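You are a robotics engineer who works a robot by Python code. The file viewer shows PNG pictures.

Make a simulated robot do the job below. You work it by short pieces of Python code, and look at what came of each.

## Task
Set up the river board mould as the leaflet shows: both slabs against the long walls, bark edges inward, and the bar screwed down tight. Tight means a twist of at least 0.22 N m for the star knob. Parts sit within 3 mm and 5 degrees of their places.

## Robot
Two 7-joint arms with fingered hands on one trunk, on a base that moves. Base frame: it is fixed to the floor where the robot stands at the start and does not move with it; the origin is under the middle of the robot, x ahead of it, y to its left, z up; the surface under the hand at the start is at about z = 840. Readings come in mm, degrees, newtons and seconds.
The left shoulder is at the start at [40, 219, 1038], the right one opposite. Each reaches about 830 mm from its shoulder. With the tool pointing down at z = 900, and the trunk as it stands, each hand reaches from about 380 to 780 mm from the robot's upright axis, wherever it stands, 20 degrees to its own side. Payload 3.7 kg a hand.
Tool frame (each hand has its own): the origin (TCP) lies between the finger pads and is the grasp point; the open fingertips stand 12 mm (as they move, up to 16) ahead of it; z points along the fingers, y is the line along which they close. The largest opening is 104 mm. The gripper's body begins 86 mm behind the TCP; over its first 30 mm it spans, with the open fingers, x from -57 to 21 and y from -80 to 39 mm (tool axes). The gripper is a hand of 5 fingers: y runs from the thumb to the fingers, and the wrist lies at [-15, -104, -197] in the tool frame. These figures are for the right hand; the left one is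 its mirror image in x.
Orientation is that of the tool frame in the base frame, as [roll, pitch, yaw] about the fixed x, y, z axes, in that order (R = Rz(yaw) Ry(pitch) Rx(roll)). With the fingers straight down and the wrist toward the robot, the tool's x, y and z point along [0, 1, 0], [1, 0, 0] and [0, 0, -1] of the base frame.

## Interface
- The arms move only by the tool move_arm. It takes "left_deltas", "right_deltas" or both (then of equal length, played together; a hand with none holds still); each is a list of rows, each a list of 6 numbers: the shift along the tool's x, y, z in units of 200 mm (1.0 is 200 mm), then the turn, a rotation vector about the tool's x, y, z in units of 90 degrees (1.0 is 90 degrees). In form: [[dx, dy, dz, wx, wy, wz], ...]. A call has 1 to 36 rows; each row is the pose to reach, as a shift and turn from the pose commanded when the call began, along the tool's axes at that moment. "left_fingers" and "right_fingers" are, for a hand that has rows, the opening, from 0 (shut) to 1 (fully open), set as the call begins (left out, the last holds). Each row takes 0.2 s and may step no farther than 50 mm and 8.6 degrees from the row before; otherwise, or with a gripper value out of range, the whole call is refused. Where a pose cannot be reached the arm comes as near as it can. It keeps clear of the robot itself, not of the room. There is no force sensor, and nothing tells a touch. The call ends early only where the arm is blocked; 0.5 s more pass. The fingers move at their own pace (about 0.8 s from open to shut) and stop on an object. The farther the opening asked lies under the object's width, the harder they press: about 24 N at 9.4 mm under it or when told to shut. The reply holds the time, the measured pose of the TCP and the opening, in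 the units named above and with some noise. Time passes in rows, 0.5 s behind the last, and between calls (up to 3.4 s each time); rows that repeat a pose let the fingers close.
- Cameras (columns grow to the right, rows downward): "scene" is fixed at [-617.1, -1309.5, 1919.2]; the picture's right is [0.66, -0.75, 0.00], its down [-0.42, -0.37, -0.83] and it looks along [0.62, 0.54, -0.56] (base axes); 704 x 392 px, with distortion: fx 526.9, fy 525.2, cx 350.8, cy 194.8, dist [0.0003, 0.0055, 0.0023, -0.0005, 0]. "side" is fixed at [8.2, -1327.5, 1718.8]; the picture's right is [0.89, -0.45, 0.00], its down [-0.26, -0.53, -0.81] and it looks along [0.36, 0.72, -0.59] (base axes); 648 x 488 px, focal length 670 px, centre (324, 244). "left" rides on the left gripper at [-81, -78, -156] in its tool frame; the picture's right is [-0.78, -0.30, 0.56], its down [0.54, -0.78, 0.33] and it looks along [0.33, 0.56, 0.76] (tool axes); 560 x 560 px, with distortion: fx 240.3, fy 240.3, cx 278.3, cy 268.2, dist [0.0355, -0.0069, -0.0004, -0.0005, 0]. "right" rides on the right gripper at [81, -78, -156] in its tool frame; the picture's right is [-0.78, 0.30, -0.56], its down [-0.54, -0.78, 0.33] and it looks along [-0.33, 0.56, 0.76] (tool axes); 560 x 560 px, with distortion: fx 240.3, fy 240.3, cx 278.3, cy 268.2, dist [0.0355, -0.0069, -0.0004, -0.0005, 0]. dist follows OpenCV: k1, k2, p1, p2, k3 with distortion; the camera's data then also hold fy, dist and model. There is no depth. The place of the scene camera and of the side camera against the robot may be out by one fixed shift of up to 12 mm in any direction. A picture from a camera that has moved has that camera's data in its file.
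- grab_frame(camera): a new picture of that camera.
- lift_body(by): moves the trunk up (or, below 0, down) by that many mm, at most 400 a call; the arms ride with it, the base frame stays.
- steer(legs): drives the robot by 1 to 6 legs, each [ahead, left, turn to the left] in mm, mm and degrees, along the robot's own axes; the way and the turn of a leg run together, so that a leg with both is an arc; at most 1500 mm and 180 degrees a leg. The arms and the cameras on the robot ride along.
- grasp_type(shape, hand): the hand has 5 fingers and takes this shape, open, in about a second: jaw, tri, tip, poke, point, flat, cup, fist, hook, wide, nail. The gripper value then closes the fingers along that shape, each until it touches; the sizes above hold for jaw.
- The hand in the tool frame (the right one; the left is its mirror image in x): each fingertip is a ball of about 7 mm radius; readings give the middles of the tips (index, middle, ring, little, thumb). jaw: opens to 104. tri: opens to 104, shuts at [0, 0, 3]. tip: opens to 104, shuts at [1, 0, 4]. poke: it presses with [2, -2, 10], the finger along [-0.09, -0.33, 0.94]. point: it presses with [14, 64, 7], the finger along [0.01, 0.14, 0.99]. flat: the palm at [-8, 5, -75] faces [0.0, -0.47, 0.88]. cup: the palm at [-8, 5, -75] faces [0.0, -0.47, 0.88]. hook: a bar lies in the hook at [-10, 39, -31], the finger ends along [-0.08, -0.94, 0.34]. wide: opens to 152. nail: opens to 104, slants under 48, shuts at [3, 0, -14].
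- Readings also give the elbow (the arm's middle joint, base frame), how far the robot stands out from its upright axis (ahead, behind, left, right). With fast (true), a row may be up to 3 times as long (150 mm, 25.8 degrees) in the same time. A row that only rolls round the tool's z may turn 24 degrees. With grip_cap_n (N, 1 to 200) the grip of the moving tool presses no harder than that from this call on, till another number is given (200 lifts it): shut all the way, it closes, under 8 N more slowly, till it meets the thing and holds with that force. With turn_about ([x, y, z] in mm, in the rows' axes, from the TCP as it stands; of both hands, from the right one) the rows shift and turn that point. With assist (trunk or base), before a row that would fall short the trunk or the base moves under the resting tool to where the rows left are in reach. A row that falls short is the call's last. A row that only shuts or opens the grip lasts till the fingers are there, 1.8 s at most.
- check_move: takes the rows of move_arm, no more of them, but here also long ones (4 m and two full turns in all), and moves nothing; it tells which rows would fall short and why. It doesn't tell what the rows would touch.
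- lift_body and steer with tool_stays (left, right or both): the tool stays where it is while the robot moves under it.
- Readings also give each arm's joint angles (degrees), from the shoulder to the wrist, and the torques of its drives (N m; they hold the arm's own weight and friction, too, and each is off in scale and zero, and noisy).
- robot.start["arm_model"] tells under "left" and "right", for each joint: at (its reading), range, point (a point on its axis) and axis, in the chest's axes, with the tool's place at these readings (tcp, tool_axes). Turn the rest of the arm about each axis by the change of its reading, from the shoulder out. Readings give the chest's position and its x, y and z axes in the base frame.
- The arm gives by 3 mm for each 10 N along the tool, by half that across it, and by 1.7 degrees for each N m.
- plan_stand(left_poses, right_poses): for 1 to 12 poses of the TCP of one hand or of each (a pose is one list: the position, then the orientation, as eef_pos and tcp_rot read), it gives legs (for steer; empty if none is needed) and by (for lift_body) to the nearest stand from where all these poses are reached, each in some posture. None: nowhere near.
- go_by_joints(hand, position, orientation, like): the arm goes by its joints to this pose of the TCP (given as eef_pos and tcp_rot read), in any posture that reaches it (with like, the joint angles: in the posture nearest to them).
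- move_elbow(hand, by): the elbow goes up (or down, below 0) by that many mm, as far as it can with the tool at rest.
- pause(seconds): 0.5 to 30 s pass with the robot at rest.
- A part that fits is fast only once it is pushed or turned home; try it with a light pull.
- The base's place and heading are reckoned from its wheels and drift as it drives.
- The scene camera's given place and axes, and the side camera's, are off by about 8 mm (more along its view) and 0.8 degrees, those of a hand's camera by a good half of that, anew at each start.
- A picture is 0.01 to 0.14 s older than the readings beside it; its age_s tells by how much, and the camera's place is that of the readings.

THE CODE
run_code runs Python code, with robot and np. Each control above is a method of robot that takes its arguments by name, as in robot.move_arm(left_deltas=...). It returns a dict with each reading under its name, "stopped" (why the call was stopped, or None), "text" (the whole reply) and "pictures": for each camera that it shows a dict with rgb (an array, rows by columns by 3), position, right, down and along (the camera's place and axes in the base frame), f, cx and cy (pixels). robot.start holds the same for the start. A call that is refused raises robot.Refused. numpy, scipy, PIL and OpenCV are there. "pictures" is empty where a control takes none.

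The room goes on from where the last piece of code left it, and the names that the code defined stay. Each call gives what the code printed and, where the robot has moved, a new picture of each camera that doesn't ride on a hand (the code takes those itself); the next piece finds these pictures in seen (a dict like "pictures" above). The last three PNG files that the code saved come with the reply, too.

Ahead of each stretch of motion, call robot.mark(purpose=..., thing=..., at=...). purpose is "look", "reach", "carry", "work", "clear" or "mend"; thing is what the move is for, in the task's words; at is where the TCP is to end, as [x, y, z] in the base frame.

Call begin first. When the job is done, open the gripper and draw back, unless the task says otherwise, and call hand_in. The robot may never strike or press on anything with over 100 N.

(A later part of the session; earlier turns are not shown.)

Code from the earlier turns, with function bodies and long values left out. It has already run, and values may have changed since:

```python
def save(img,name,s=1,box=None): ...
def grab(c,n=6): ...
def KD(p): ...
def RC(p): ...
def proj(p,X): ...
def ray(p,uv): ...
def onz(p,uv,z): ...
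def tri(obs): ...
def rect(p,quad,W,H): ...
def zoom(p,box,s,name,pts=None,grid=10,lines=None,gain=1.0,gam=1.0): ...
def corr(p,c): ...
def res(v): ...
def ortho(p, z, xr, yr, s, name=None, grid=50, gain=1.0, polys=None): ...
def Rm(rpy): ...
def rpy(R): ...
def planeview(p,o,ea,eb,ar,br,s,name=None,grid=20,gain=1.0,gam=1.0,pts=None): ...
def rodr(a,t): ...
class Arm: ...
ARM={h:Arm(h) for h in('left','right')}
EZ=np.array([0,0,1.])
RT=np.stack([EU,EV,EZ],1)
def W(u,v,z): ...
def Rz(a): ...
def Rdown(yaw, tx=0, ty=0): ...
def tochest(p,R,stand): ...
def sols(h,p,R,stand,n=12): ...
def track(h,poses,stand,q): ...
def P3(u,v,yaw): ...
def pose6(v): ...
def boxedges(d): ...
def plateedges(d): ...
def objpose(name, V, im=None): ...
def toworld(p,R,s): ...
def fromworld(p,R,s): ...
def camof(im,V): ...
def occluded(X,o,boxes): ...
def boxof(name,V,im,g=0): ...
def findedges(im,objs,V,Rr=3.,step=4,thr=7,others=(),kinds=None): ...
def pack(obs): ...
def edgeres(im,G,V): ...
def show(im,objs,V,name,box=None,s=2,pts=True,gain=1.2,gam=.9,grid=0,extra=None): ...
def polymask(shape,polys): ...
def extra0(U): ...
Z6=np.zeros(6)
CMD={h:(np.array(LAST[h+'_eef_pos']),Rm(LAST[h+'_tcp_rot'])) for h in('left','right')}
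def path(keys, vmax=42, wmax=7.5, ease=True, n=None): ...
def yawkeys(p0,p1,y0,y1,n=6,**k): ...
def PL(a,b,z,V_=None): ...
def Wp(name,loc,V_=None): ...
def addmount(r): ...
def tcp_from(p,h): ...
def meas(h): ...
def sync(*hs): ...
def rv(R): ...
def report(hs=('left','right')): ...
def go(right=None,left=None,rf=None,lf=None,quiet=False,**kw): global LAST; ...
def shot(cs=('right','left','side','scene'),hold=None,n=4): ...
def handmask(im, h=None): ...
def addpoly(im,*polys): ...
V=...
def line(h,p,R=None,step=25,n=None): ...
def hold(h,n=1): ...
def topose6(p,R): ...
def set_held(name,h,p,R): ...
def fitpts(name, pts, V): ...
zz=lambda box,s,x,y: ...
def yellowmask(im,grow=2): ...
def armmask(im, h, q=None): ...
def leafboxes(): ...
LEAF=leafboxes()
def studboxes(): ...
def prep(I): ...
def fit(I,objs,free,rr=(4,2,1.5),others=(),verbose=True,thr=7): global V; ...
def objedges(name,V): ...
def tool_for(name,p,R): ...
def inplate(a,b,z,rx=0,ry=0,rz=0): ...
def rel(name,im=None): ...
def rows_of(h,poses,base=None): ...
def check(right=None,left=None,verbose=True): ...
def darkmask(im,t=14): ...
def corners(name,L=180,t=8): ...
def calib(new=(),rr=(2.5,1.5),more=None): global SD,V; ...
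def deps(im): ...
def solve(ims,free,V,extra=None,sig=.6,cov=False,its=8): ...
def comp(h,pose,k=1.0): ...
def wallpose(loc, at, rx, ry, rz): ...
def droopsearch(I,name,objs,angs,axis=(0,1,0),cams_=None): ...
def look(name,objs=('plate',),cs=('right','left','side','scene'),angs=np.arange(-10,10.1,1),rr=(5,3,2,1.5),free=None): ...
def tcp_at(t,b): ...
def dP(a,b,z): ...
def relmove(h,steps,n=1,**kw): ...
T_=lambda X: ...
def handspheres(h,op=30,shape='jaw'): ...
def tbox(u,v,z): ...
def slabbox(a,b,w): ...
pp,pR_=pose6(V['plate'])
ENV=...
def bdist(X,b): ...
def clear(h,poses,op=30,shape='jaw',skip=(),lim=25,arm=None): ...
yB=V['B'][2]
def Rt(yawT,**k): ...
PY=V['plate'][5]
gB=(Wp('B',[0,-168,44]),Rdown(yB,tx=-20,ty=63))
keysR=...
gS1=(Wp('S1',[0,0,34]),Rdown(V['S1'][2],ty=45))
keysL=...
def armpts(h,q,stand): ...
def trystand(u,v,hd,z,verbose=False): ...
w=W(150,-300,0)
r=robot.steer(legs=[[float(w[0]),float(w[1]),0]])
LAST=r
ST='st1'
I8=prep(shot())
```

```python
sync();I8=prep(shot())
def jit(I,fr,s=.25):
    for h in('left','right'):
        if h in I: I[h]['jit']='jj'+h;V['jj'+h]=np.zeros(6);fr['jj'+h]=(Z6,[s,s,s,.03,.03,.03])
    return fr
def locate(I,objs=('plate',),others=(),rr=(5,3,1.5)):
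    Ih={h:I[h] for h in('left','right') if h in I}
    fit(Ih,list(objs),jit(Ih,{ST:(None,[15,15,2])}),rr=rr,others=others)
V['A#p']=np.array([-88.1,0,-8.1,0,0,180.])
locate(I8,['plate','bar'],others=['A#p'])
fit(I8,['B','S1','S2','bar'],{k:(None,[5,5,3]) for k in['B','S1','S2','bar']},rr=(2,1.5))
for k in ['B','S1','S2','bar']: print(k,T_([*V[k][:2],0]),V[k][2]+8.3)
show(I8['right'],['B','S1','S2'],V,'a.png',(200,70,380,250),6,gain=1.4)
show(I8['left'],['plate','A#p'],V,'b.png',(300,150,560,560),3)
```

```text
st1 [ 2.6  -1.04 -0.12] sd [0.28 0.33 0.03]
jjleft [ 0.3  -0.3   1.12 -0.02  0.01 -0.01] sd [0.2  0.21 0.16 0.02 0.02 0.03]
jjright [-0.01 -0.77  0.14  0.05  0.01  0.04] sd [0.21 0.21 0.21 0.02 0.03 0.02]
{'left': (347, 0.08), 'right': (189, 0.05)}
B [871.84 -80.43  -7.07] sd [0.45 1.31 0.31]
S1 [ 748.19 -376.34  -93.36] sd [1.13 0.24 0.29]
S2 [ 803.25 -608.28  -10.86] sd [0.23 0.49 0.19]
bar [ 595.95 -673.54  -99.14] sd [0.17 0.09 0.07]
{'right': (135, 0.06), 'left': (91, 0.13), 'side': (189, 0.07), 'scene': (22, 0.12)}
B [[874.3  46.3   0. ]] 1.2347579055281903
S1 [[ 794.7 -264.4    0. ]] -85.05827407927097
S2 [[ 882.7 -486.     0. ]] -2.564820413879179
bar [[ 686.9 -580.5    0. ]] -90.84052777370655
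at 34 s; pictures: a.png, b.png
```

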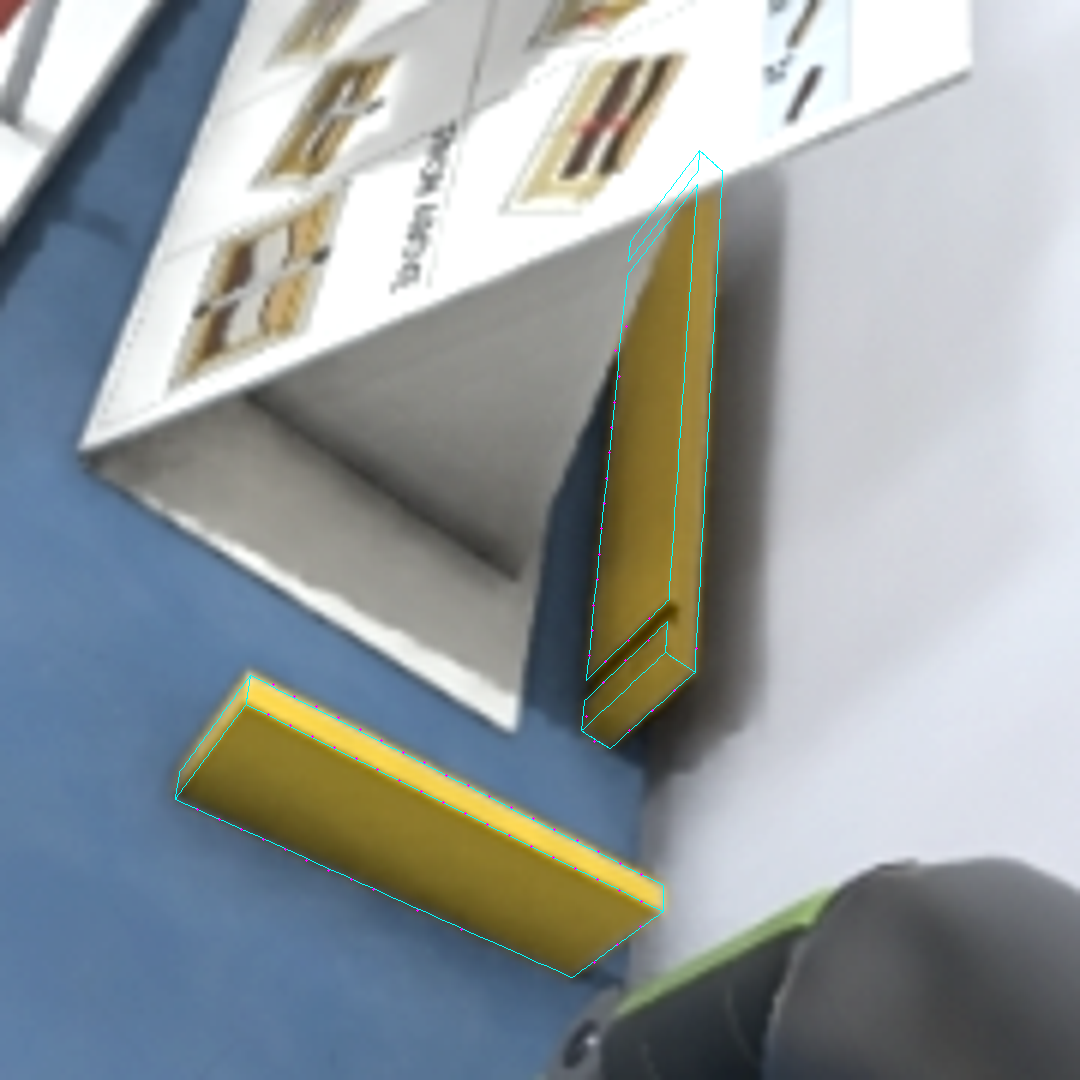

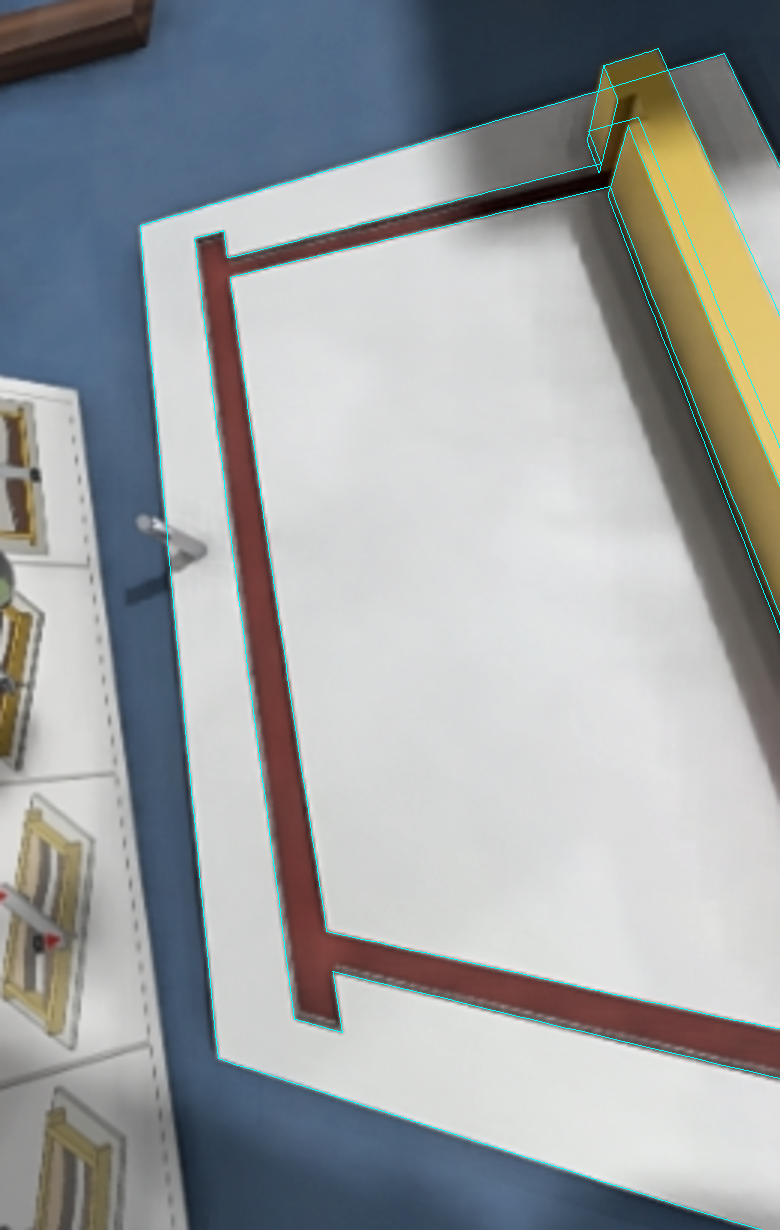

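```python
def cmdpose(p,R): return fromworld(np.array(p,float),R,V[ST])
def standnow():
    c=np.array(LAST['chest position']);ax=np.array(LAST['chest axes']);hd=np.degrees(np.arctan2(ax[0,1],ax[0,0]))
    return (c[0],c[1],hd,c[2]-1036.7)
def pre_check(h,ps,op,shape='jaw',skip=(),lim=25):
    stn=standnow();tr=track(h,ps,stn,LAST[h+'_joint angles'])
    arm=[[toworld(x,np.eye(3),V[ST])[0] for x in armpts(h,q,stn)] for q,e in tr]
    print(h,len(ps),'rows; ik',round(max(e for q,e in tr),3),tr[-1][0].round(),clear(h,ps,op,shape,skip,lim,arm))
def shape(h,s):
    global LAST
    LAST=robot.grasp_type(shape=s,hand=h);print(LAST[h+'_fingertips'],LAST['time_s'])
gS1=cmdpose(Wp('S1',[0,0,32]),Rdown(V['S1'][2],ty=45))
preS1=(gS1[0]+[-14,-2,55],gS1[1])
pl=path([CMD['left'],cmdpose(W(690,-240,1020),Rt(-82,ty=25)),preS1])
pre_check('left',pl+[gS1],36,skip=('S1',))
if check(left=pl+[gS1]):
    robot.mark(purpose='reach',thing='first short wall',at=list(gS1[0]))
    shape('left','tri')
    go(left=pl,lf=34);print(LAST['left_fingertips'],LAST['left_elbow'])
    I9=prep(shot());show(I9['left'],['S1','B','S2'],V,'a.png');show(I9['right'],['S1'],V,'b.png',(130,0,400,270),4)
```

```text
left 12 rows; ik 0.0 [ 78.  15. -72.  75.  66. -45. -49.] {'table': (17.0, 'index', 11), 'leaf': (15.3, 'flange', 11), 'studN': (7.9, 'upper', 11), 'studF': (18.5, 'fore', 11)}
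every row is in reach
[[-8.4, 54.5, 3.8], [8.2, 58.0, 4.1], [25.0, -7.1, -53.3], [37.2, -9.6, -57.7], [-0.3, -59.1, 1.6]] 34.4
t 37.7
left pos [ 732.96 -378.25  926.01] err [ 0.61 -2.45 -2.1 ] roterr [-0.1   0.13 -0.24] open 33.6 q [ 82.  16. -70.  79.  68. -51. -47.]
[[-8.3, 23.8, 4.0], [8.0, 23.6, 3.4], [25.1, -7.3, -55.3], [36.3, -8.3, -61.7], [-0.5, -25.0, 2.8]] [450.4, -25.8, 998.7]
at 38 s; pictures: scene, side, a.png, b.png
```

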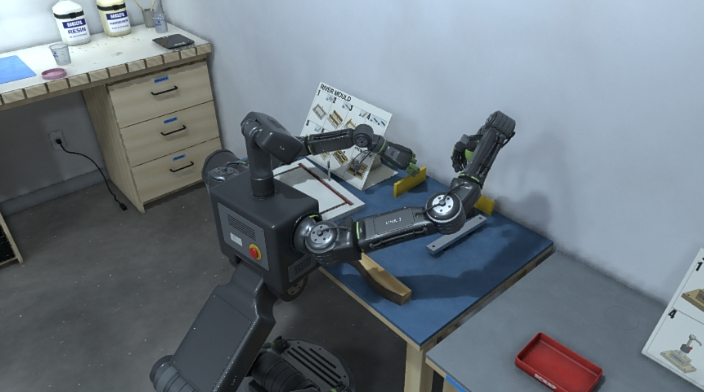

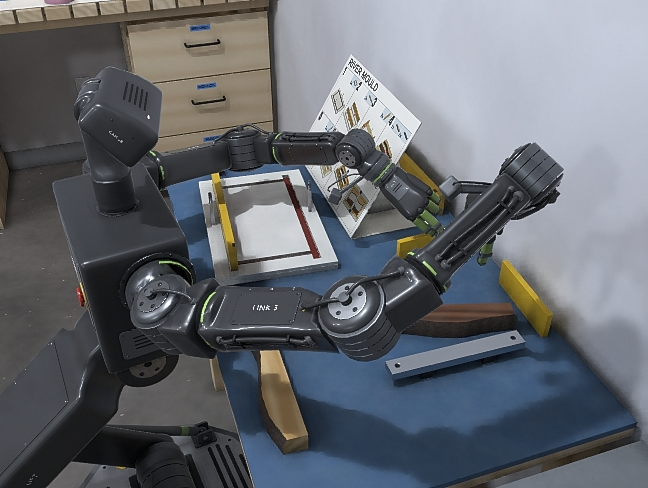

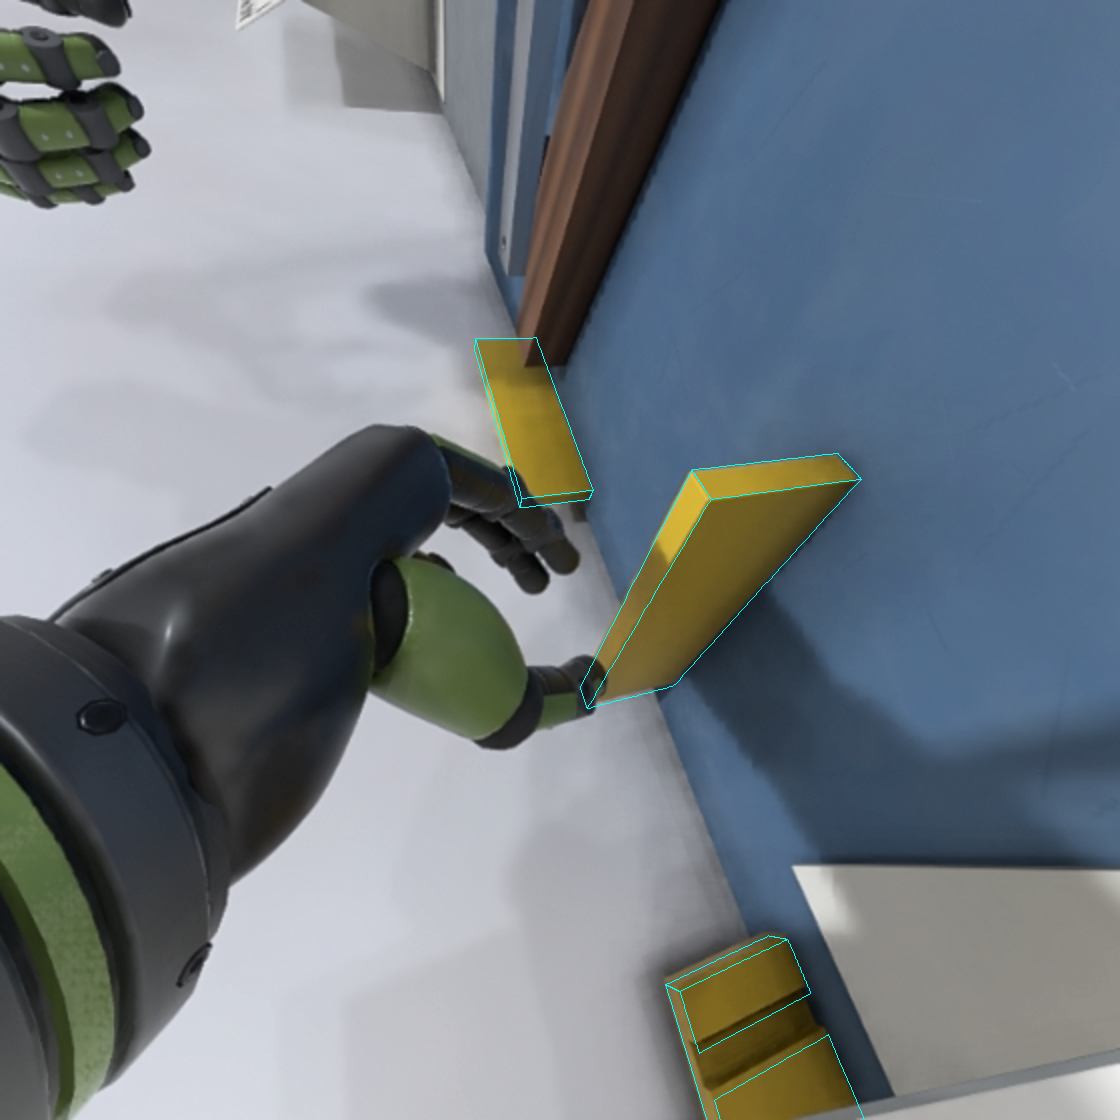

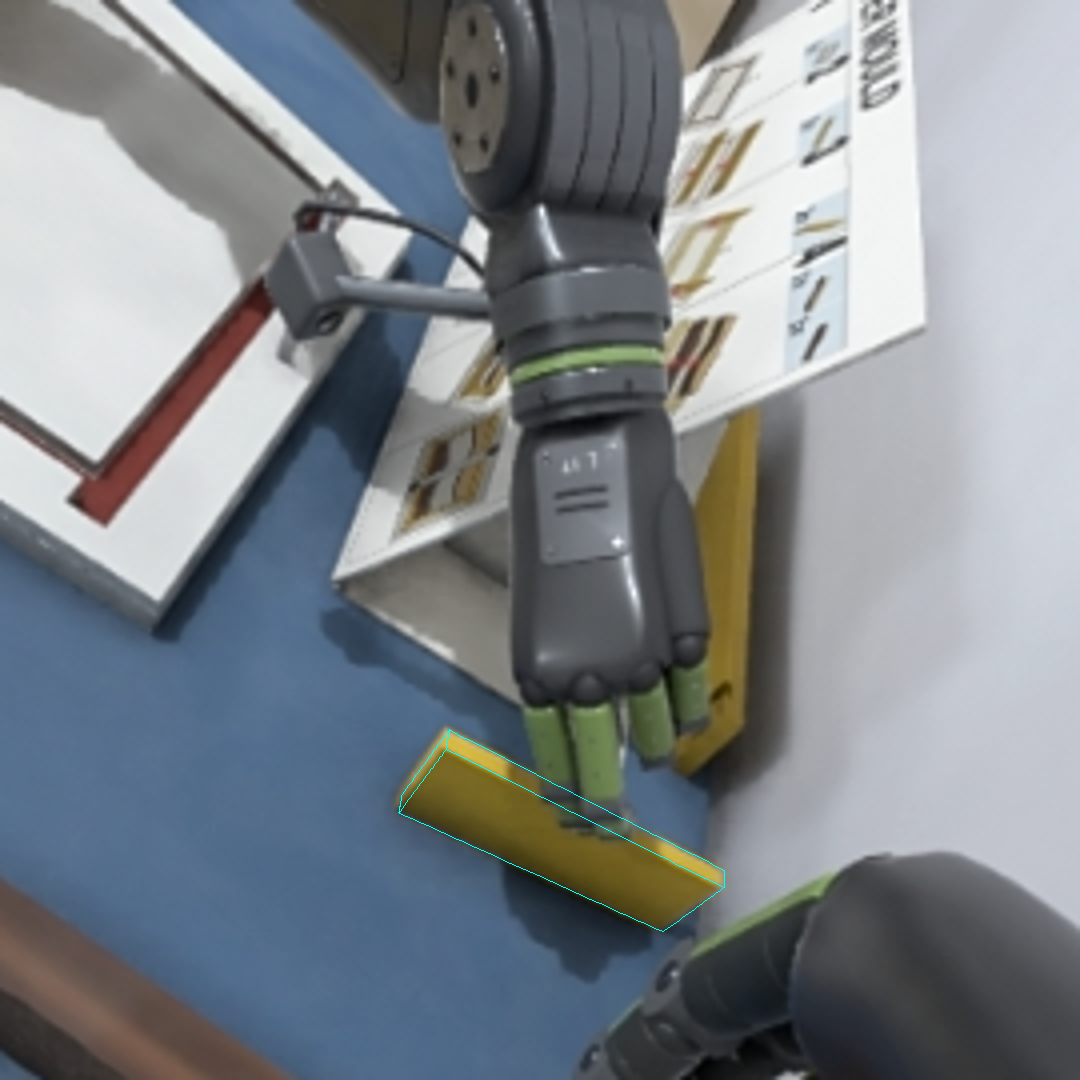

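```python
fit(I9,['B','S1','S2'],jit(I9,{k:(None,[3,3,1]) for k in['B','S1']},.4),rr=(4,2,1.5))
for k in ['B','S1']: print(k,T_([*V[k][:2],0]),V[k][2]+8.3)
LAST=robot.move_elbow(hand='left',by=70);print(LAST['left_elbow'],LAST['time_s']);report(['left'])
gS1=cmdpose(Wp('S1',[0,-2,32]),Rdown(V['S1'][2],ty=45))
pl=path([CMD['left'],comp('left',gS1,.6)],vmax=22)
pre_check('left',pl,34,'tip',skip=('S1',))
if check(left=pl):
    go(left=pl);print(LAST['left_elbow'],meas('left')[0]-gS1[0])
    I9=prep(shot());show(I9['left'],['S1','B','S2'],V,'a.png');show(I9['right'],['S1'],V,'b.png',(130,0,400,270),4)
```

```text
B [871.39 -83.05  -7.17] sd [0.79 0.39 0.33]
S1 [ 747.94 -377.26  -93.88] sd [0.29 0.28 0.08]
jjleft [ 0.34 -0.47 -0.6   0.01  0.01 -0.  ] sd [0.19 0.25 0.34 0.03 0.03 0.03]
jjright [ 0.33  0.33  0.05 -0.02  0.02  0.01] sd [0.33 0.31 0.39 0.03 0.03 0.03]
{'right': (47, 0.22), 'left': (165, 0.12), 'side': (70, 0.08), 'scene': (12, 0.14)}
B [[874.3  43.6   0. ]] 1.127723747709898
S1 [[ 794.6 -265.3    0. ]] -85.58371252520661
[445.2, -17.1, 1079.6] 39.0
left pos [ 732.71 -377.64  927.  ] err [ 0.36 -1.83 -1.12] roterr [-0.02  0.06 -0.12] open 33.6 q [ 98.  18. -95.  79.  82. -35. -40.]
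left 4 rows; ik 0.001 [ 93.  17. -97.  76.  80. -30. -42.] {'leaf': (16.0, 'flange', 3), 'table': (17.7, 'index', 3)}
every row is in reach
t 40.0
left pos [ 743.34 -373.86  872.09] err [-0.54 -0.38 -1.69] roterr [0.05 0.18 0.21] open 33.6 q [ 92.  17. -96.  76.  79. -31. -42.]
[451.3, -19.4, 1046.2] [-0.76  0.72 -1.02]
at 40 s; pictures: scene, side, a.png, b.png
```

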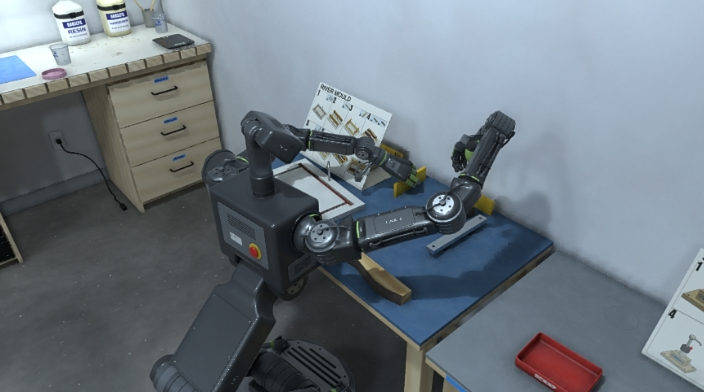

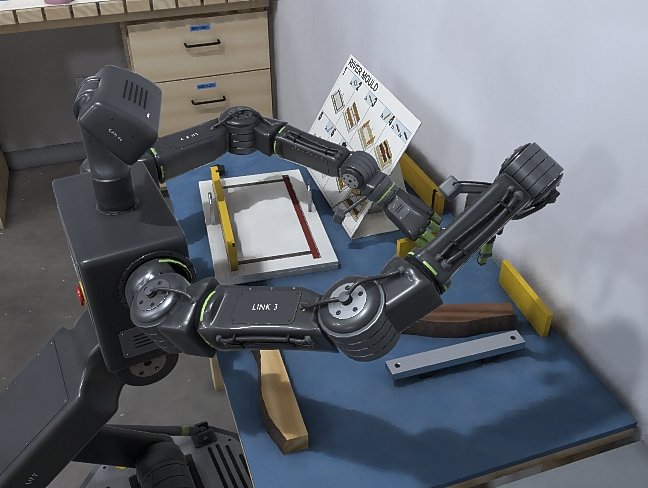

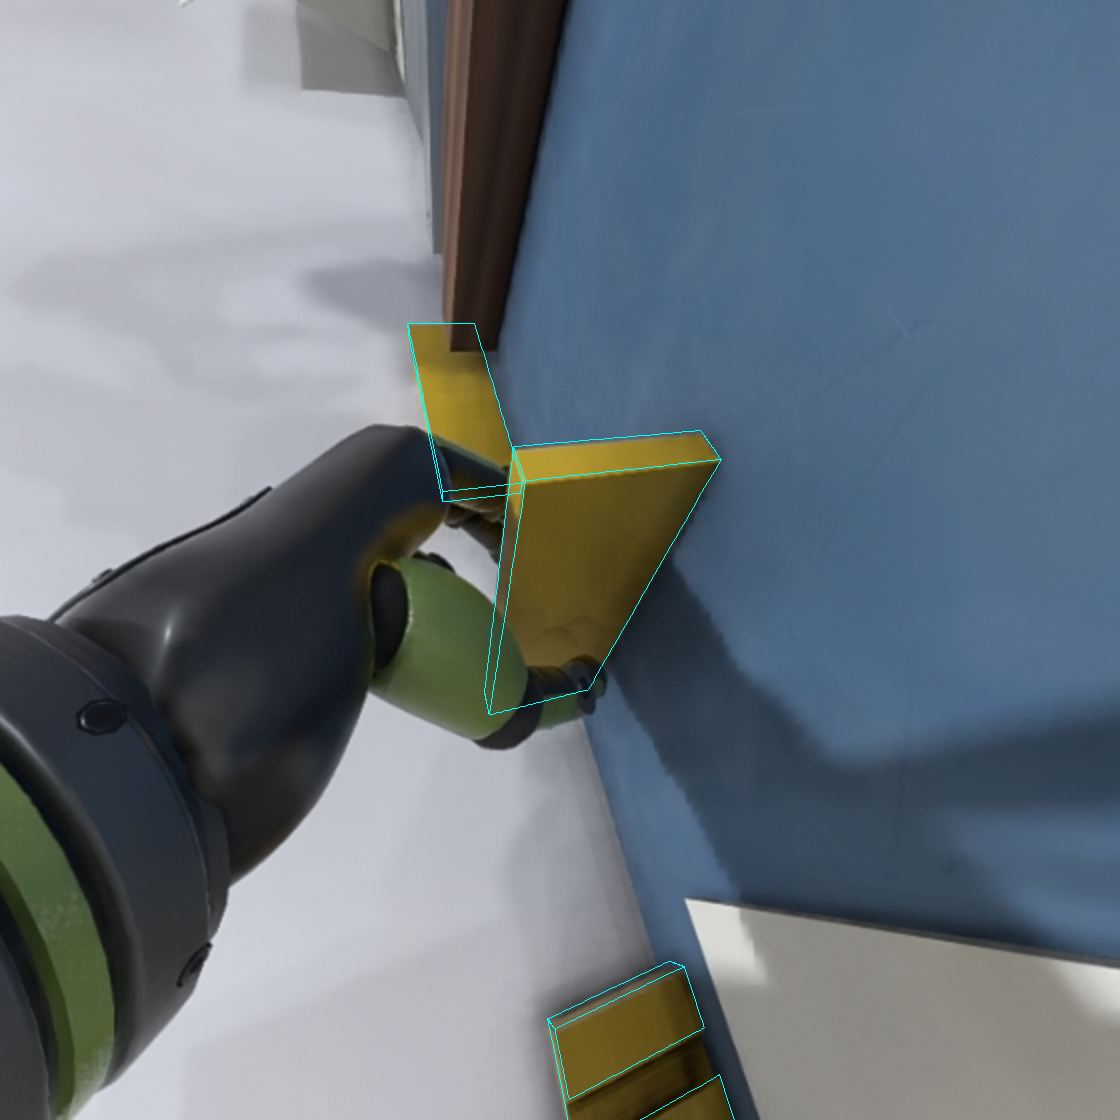

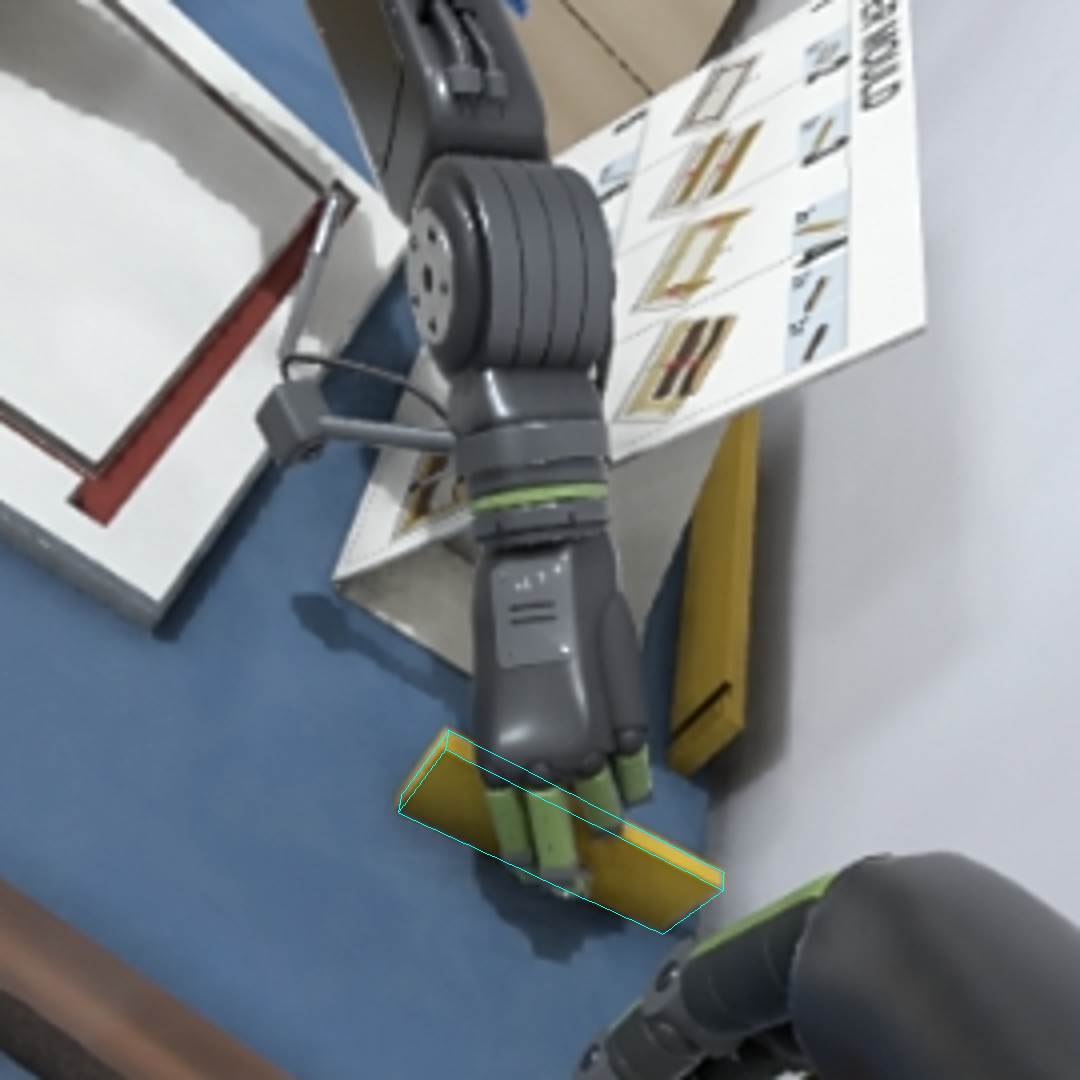

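```python
go(left=hold('left',2),lf=0);print(LAST['left_fingertips'])
set_held('S1#h','left',*objpose('S1',V));HOLD={'S1#h':'left'};print(V['S1#h'])
ENV.pop('S1');ENV['B']=boxof('B',V,None)
p0,R0=CMD['left']
wait=cmdpose(PL(0,190,165),Rdown(PY-90,ty=45))
pl=path([CMD['left'],(p0+[-12,-3,45],R0),(p0+[-110,15,130],R0),cmdpose(W(540,-130,1030),Rt(-92,ty=45)),wait],vmax=40)
pre_check('left',pl,12,'tip')
# S1's far end against the leaflet
hp,hR=pose6(V['S1#h']);print('S1 to leaflet',min(bdist(np.array([toworld(p+R@(hp+hR@np.array([0,y,z])),R,V[ST])[0] for y in(-85,0,85) for z in(0,55)]),ENV['leaf']).min() for p,R in pl))
yB=V['B'][2];gB=cmdpose(Wp('B',[0,-168,44]),Rdown(yB,tx=-20,ty=63))
preB=cmdpose(Wp('B',[-12,-250,75]),Rdown(yB,tx=-20,ty=63))
pr=[CMD['right']]*3+path([CMD['right'],cmdpose(W(760,-480,1050),Rt(35,tx=-10,ty=25)),cmdpose(W(830,-310,965),Rt(8,tx=-18,ty=52)),preB],vmax=36,wmax=7)
pre_check('right',pr+[gB],28,'tip',skip=('B',))
ok=check(left=pl,right=pr+[gB])
```

```text
t 41.7
left pos [ 743.27 -373.95  872.36] err [-0.61 -0.47 -1.42] roterr [0.02 0.17 0.23] open 6.8 q [ 92.  17. -96.  77.  79. -31. -42.]
[[-8.8, 8.2, 4.1], [6.7, 8.2, 3.3], [24.7, -7.3, -60.0], [35.6, -7.4, -65.3], [-1.1, -13.7, 2.2]]
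[-20.02   0.61  24.17 135.12   0.26  90.23]
left 18 rows; ik 0.0 [ 109.   95.  -80.  101.  136.  -79. -104.] {}
S1 to leaflet 65.00824509786243
right 23 rows; ik 0.001 [ 76.   9. -82.  56.  12. -26. 134.] {'room': (8.4, 'index', 22), 'table': (8.1, 'curled', 22), 'leaf': (14.6, 'cam', 22)}
every row is in reach
at 42 s; pictures: scene, side
```

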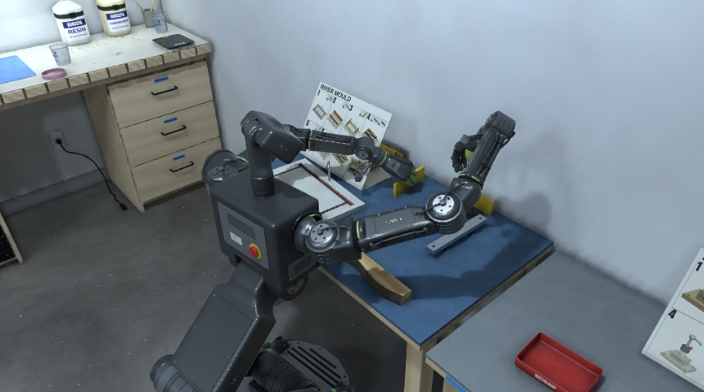

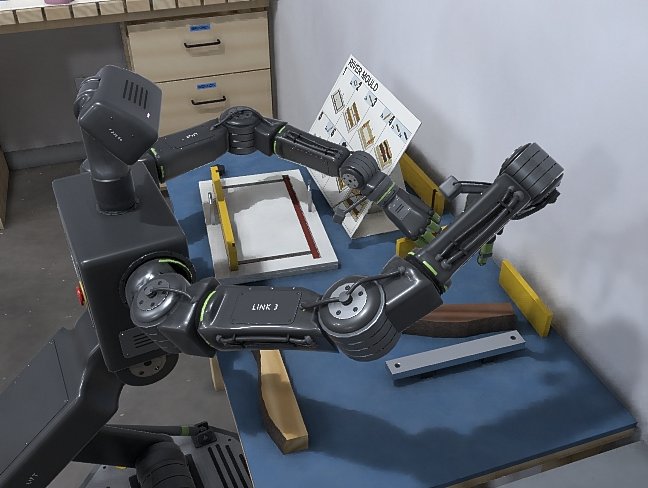

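```python
print(armpts('right',[76,9,-82,56,12,-26,134],standnow()))
robot.mark(purpose='reach',thing='second long wall',at=list(gB[0]))
shape('right','tip')
go(left=pl,right=pr,rf=28);print(LAST['right_fingertips'],LAST['right_elbow'],LAST['left_fingertips'])
I10=prep(shot(hold=HOLD));show(I10['right'],['B'],V,'a.png',gain=1.4);show(I10['left'],['S1#h','plate','A#p'],V,'b.png');zoom(I10['side'],(340,140,520,290),6,'c.png',gain=1.3,gam=.8)
```

```text
(array([ 145.3 , -533.9 , 1038.41]), array([ 452.98, -564.2 ,  964.79]), array([ 668.39, -365.97,  943.87]))
[[0.3, 57.4, 3.1], [-8.7, -3.1, -43.5], [-24.2, -7.1, -52.6], [-36.9, -9.2, -57.3], [-0.2, -59.2, 2.0]] 42.6
t 48.4
right pos [ 828.87 -325.63  916.04] err [ 2.53  1.26 -0.07] roterr [-0.2   0.27  0.11] open 26.0 q [ 79.  25. -83.  73.  21. -28. 129.]
left pos [ 499.94   73.69 1027.12] err [ 1.05 -2.7  -0.37] roterr [0.03 0.18 0.07] open 6.4 q [ 104.   94.  -75.  101.  136.  -79. -103.]
[[0.0, 20.2, 4.6], [-8.7, -4.0, -47.4], [-25.8, -8.0, -56.4], [-37.1, -8.5, -62.0], [0.7, -21.4, 2.3]] [432.1, -650.0, 979.5] [[-7.6, 7.8, 3.2], [13.5, 5.7, 2.6], [24.8, -4.5, -65.8], [36.3, -4.4, -70.9], [0.3, -12.3, 1.6]]
at 48 s; pictures: scene, side, a.png, b.png, c.png
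```

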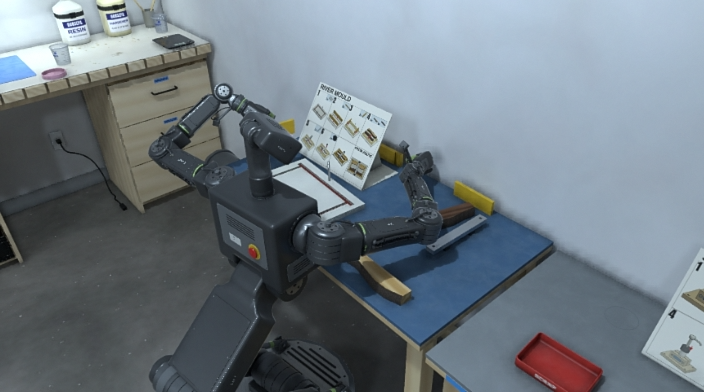

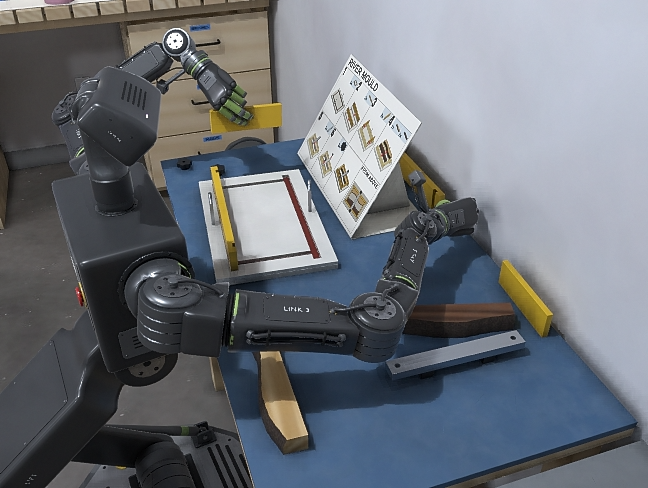

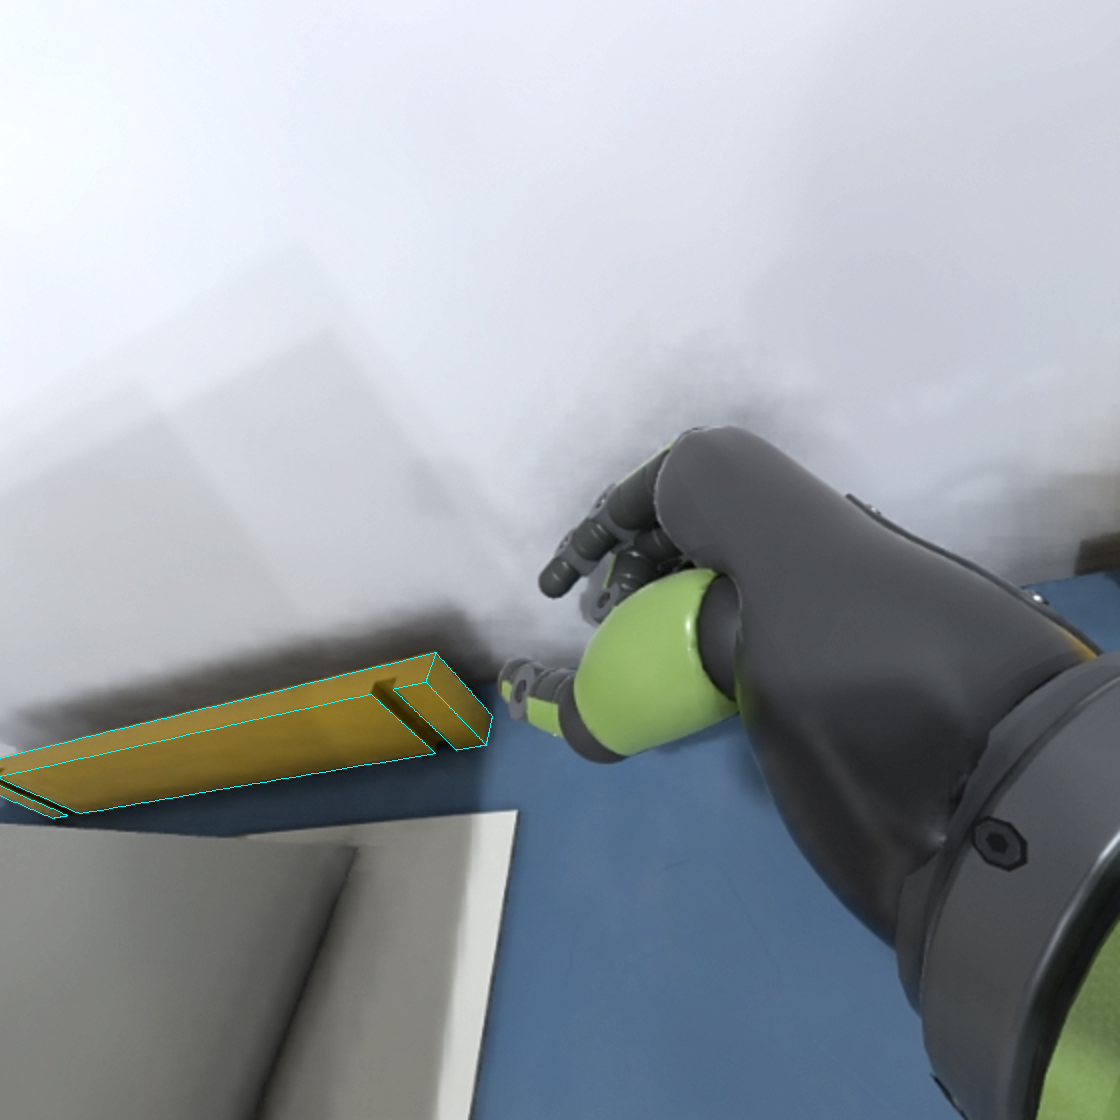

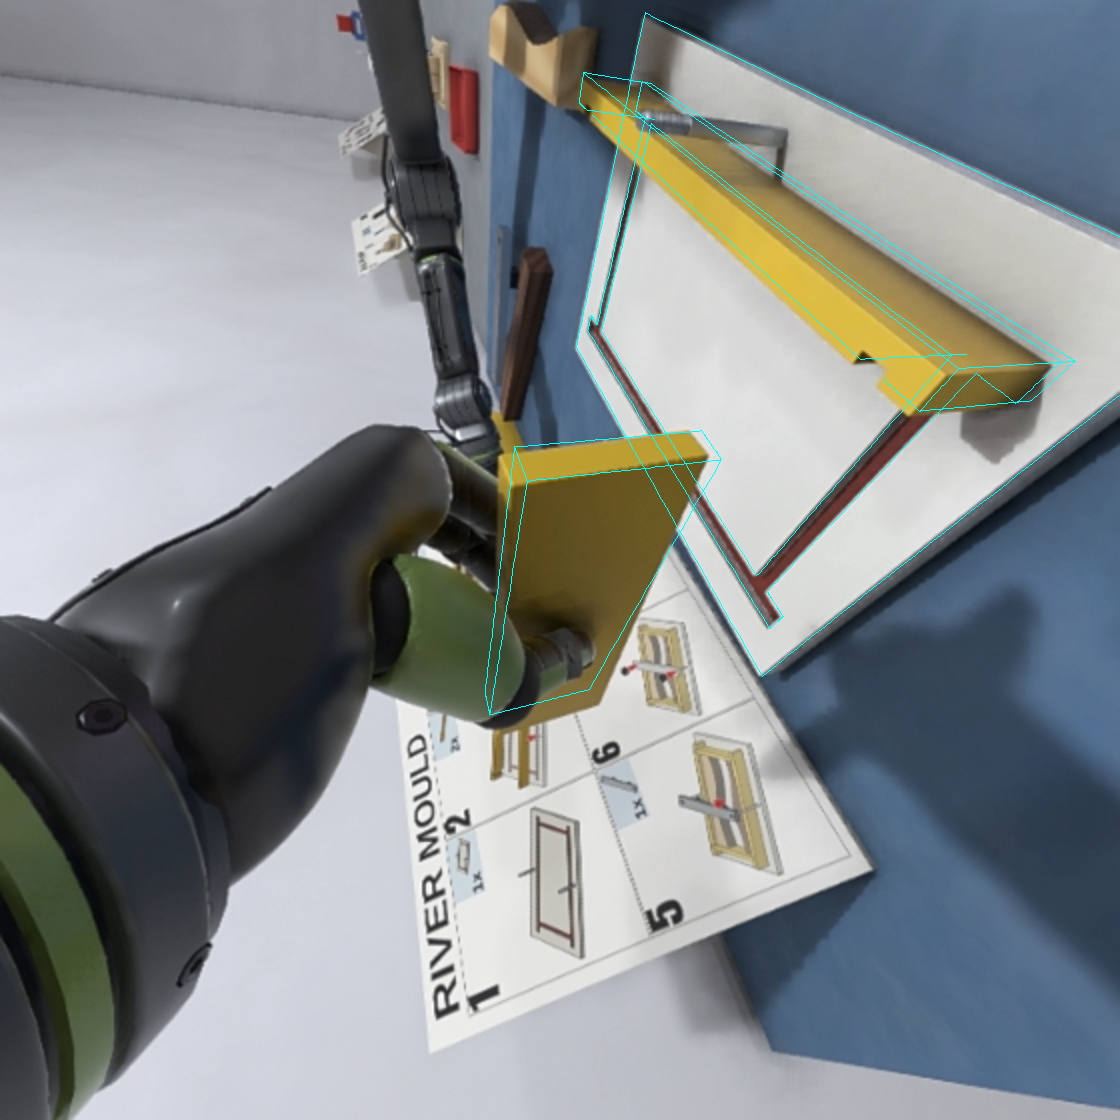

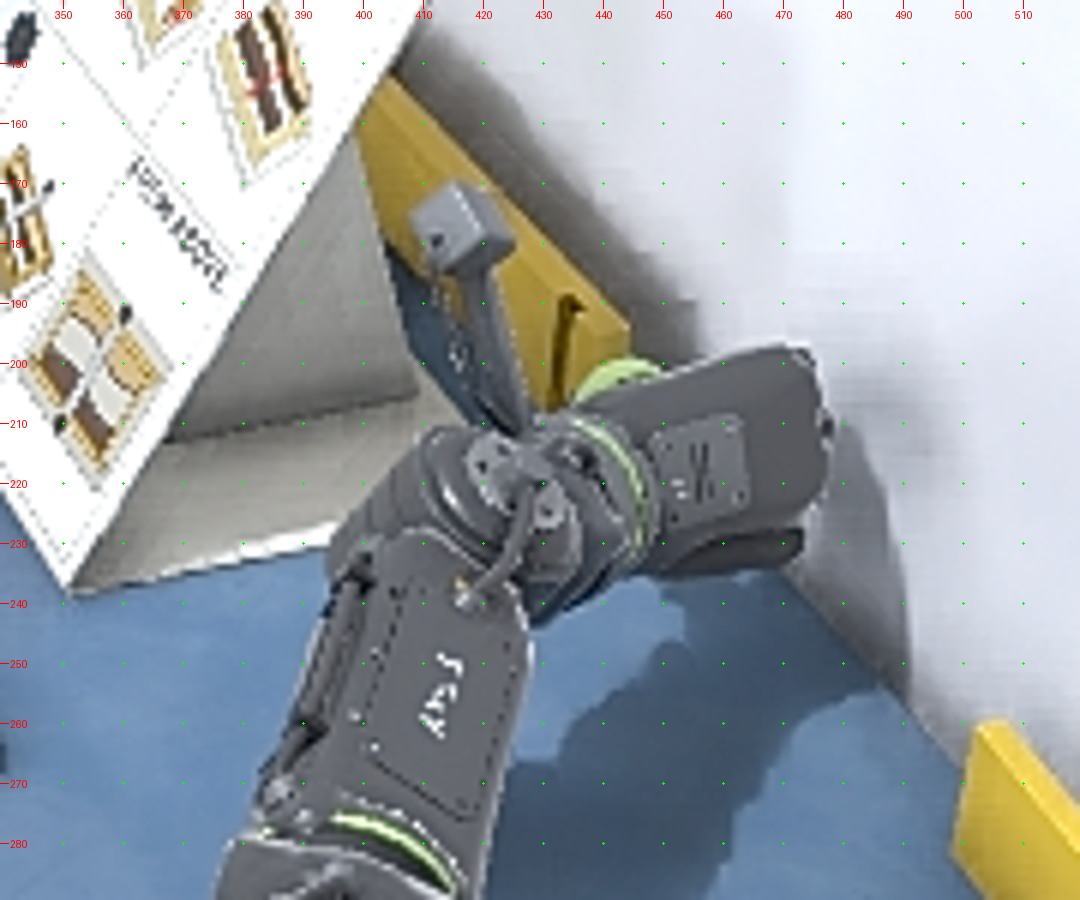

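```python
I10=prep(shot(hold=HOLD))
Ir={k:I10[k] for k in('right','side')}
fit(Ir,['B'],jit(Ir,{'B':(None,[3,3,1])},.4),rr=(3,1.5),thr=3);print(T_([*V['B'][:2],0]),V['B'][2]+8.3)
yB=V['B'][2];RB=Rdown(yB,tx=-20,ty=63);gB=cmdpose(Wp('B',[0,-165,45]),RB)
pr=path([CMD['right'],comp('right',cmdpose(Wp('B',[0,-203,47]),RB),.5),comp('right',gB,.5)],vmax=16)
pre_check('right',pr,27,'tip',skip=('B',))
if check(pr):
    go(right=pr);print(LAST['right_fingertips'],LAST['right_elbow'],meas('right')[0]-gB[0])
    I11=prep(shot(hold=HOLD));show(I11['right'],['B'],V,'a.png',(100,200,400,450),4,gain=1.5);zoom(I11['side'],(340,140,520,290),6,'c.png',gain=1.3,gam=.8)
```

```text
B [871.89 -82.25  -7.09] sd [0.37 0.49 0.05]
jjright [-0.11  0.11 -0.19 -0.   -0.01 -0.  ] sd [0.36 0.27 0.34 0.03 0.03 0.03]
{'right': (204, 0.09), 'side': (15, 0.08)}
[[874.6  44.5   0. ]] 1.2092226907799812
right 8 rows; ik 0.001 [ 75.   9. -80.  56.  12. -26. 132.] {'room': (8.2, 'index', 4), 'table': (8.8, 'curled', 7), 'leaf': (12.2, 'cam', 7)}
every row is in reach
t 50.3
right pos [ 848.55 -243.81  886.95] err [0.4  0.06 0.8 ] roterr [-0.24  0.25  0.07] open 26.0 q [ 75.   9. -79.  56.  13. -26. 130.]
[[0.0, 20.2, 4.6], [-8.7, -4.0, -47.4], [-25.8, -8.0, -56.4], [-37.1, -8.5, -62.0], [0.7, -21.4, 2.3]] [447.7, -562.2, 955.3] [-0.87 -0.57  0.84]
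at 50 s; pictures: scene, side, a.png, c.png
```

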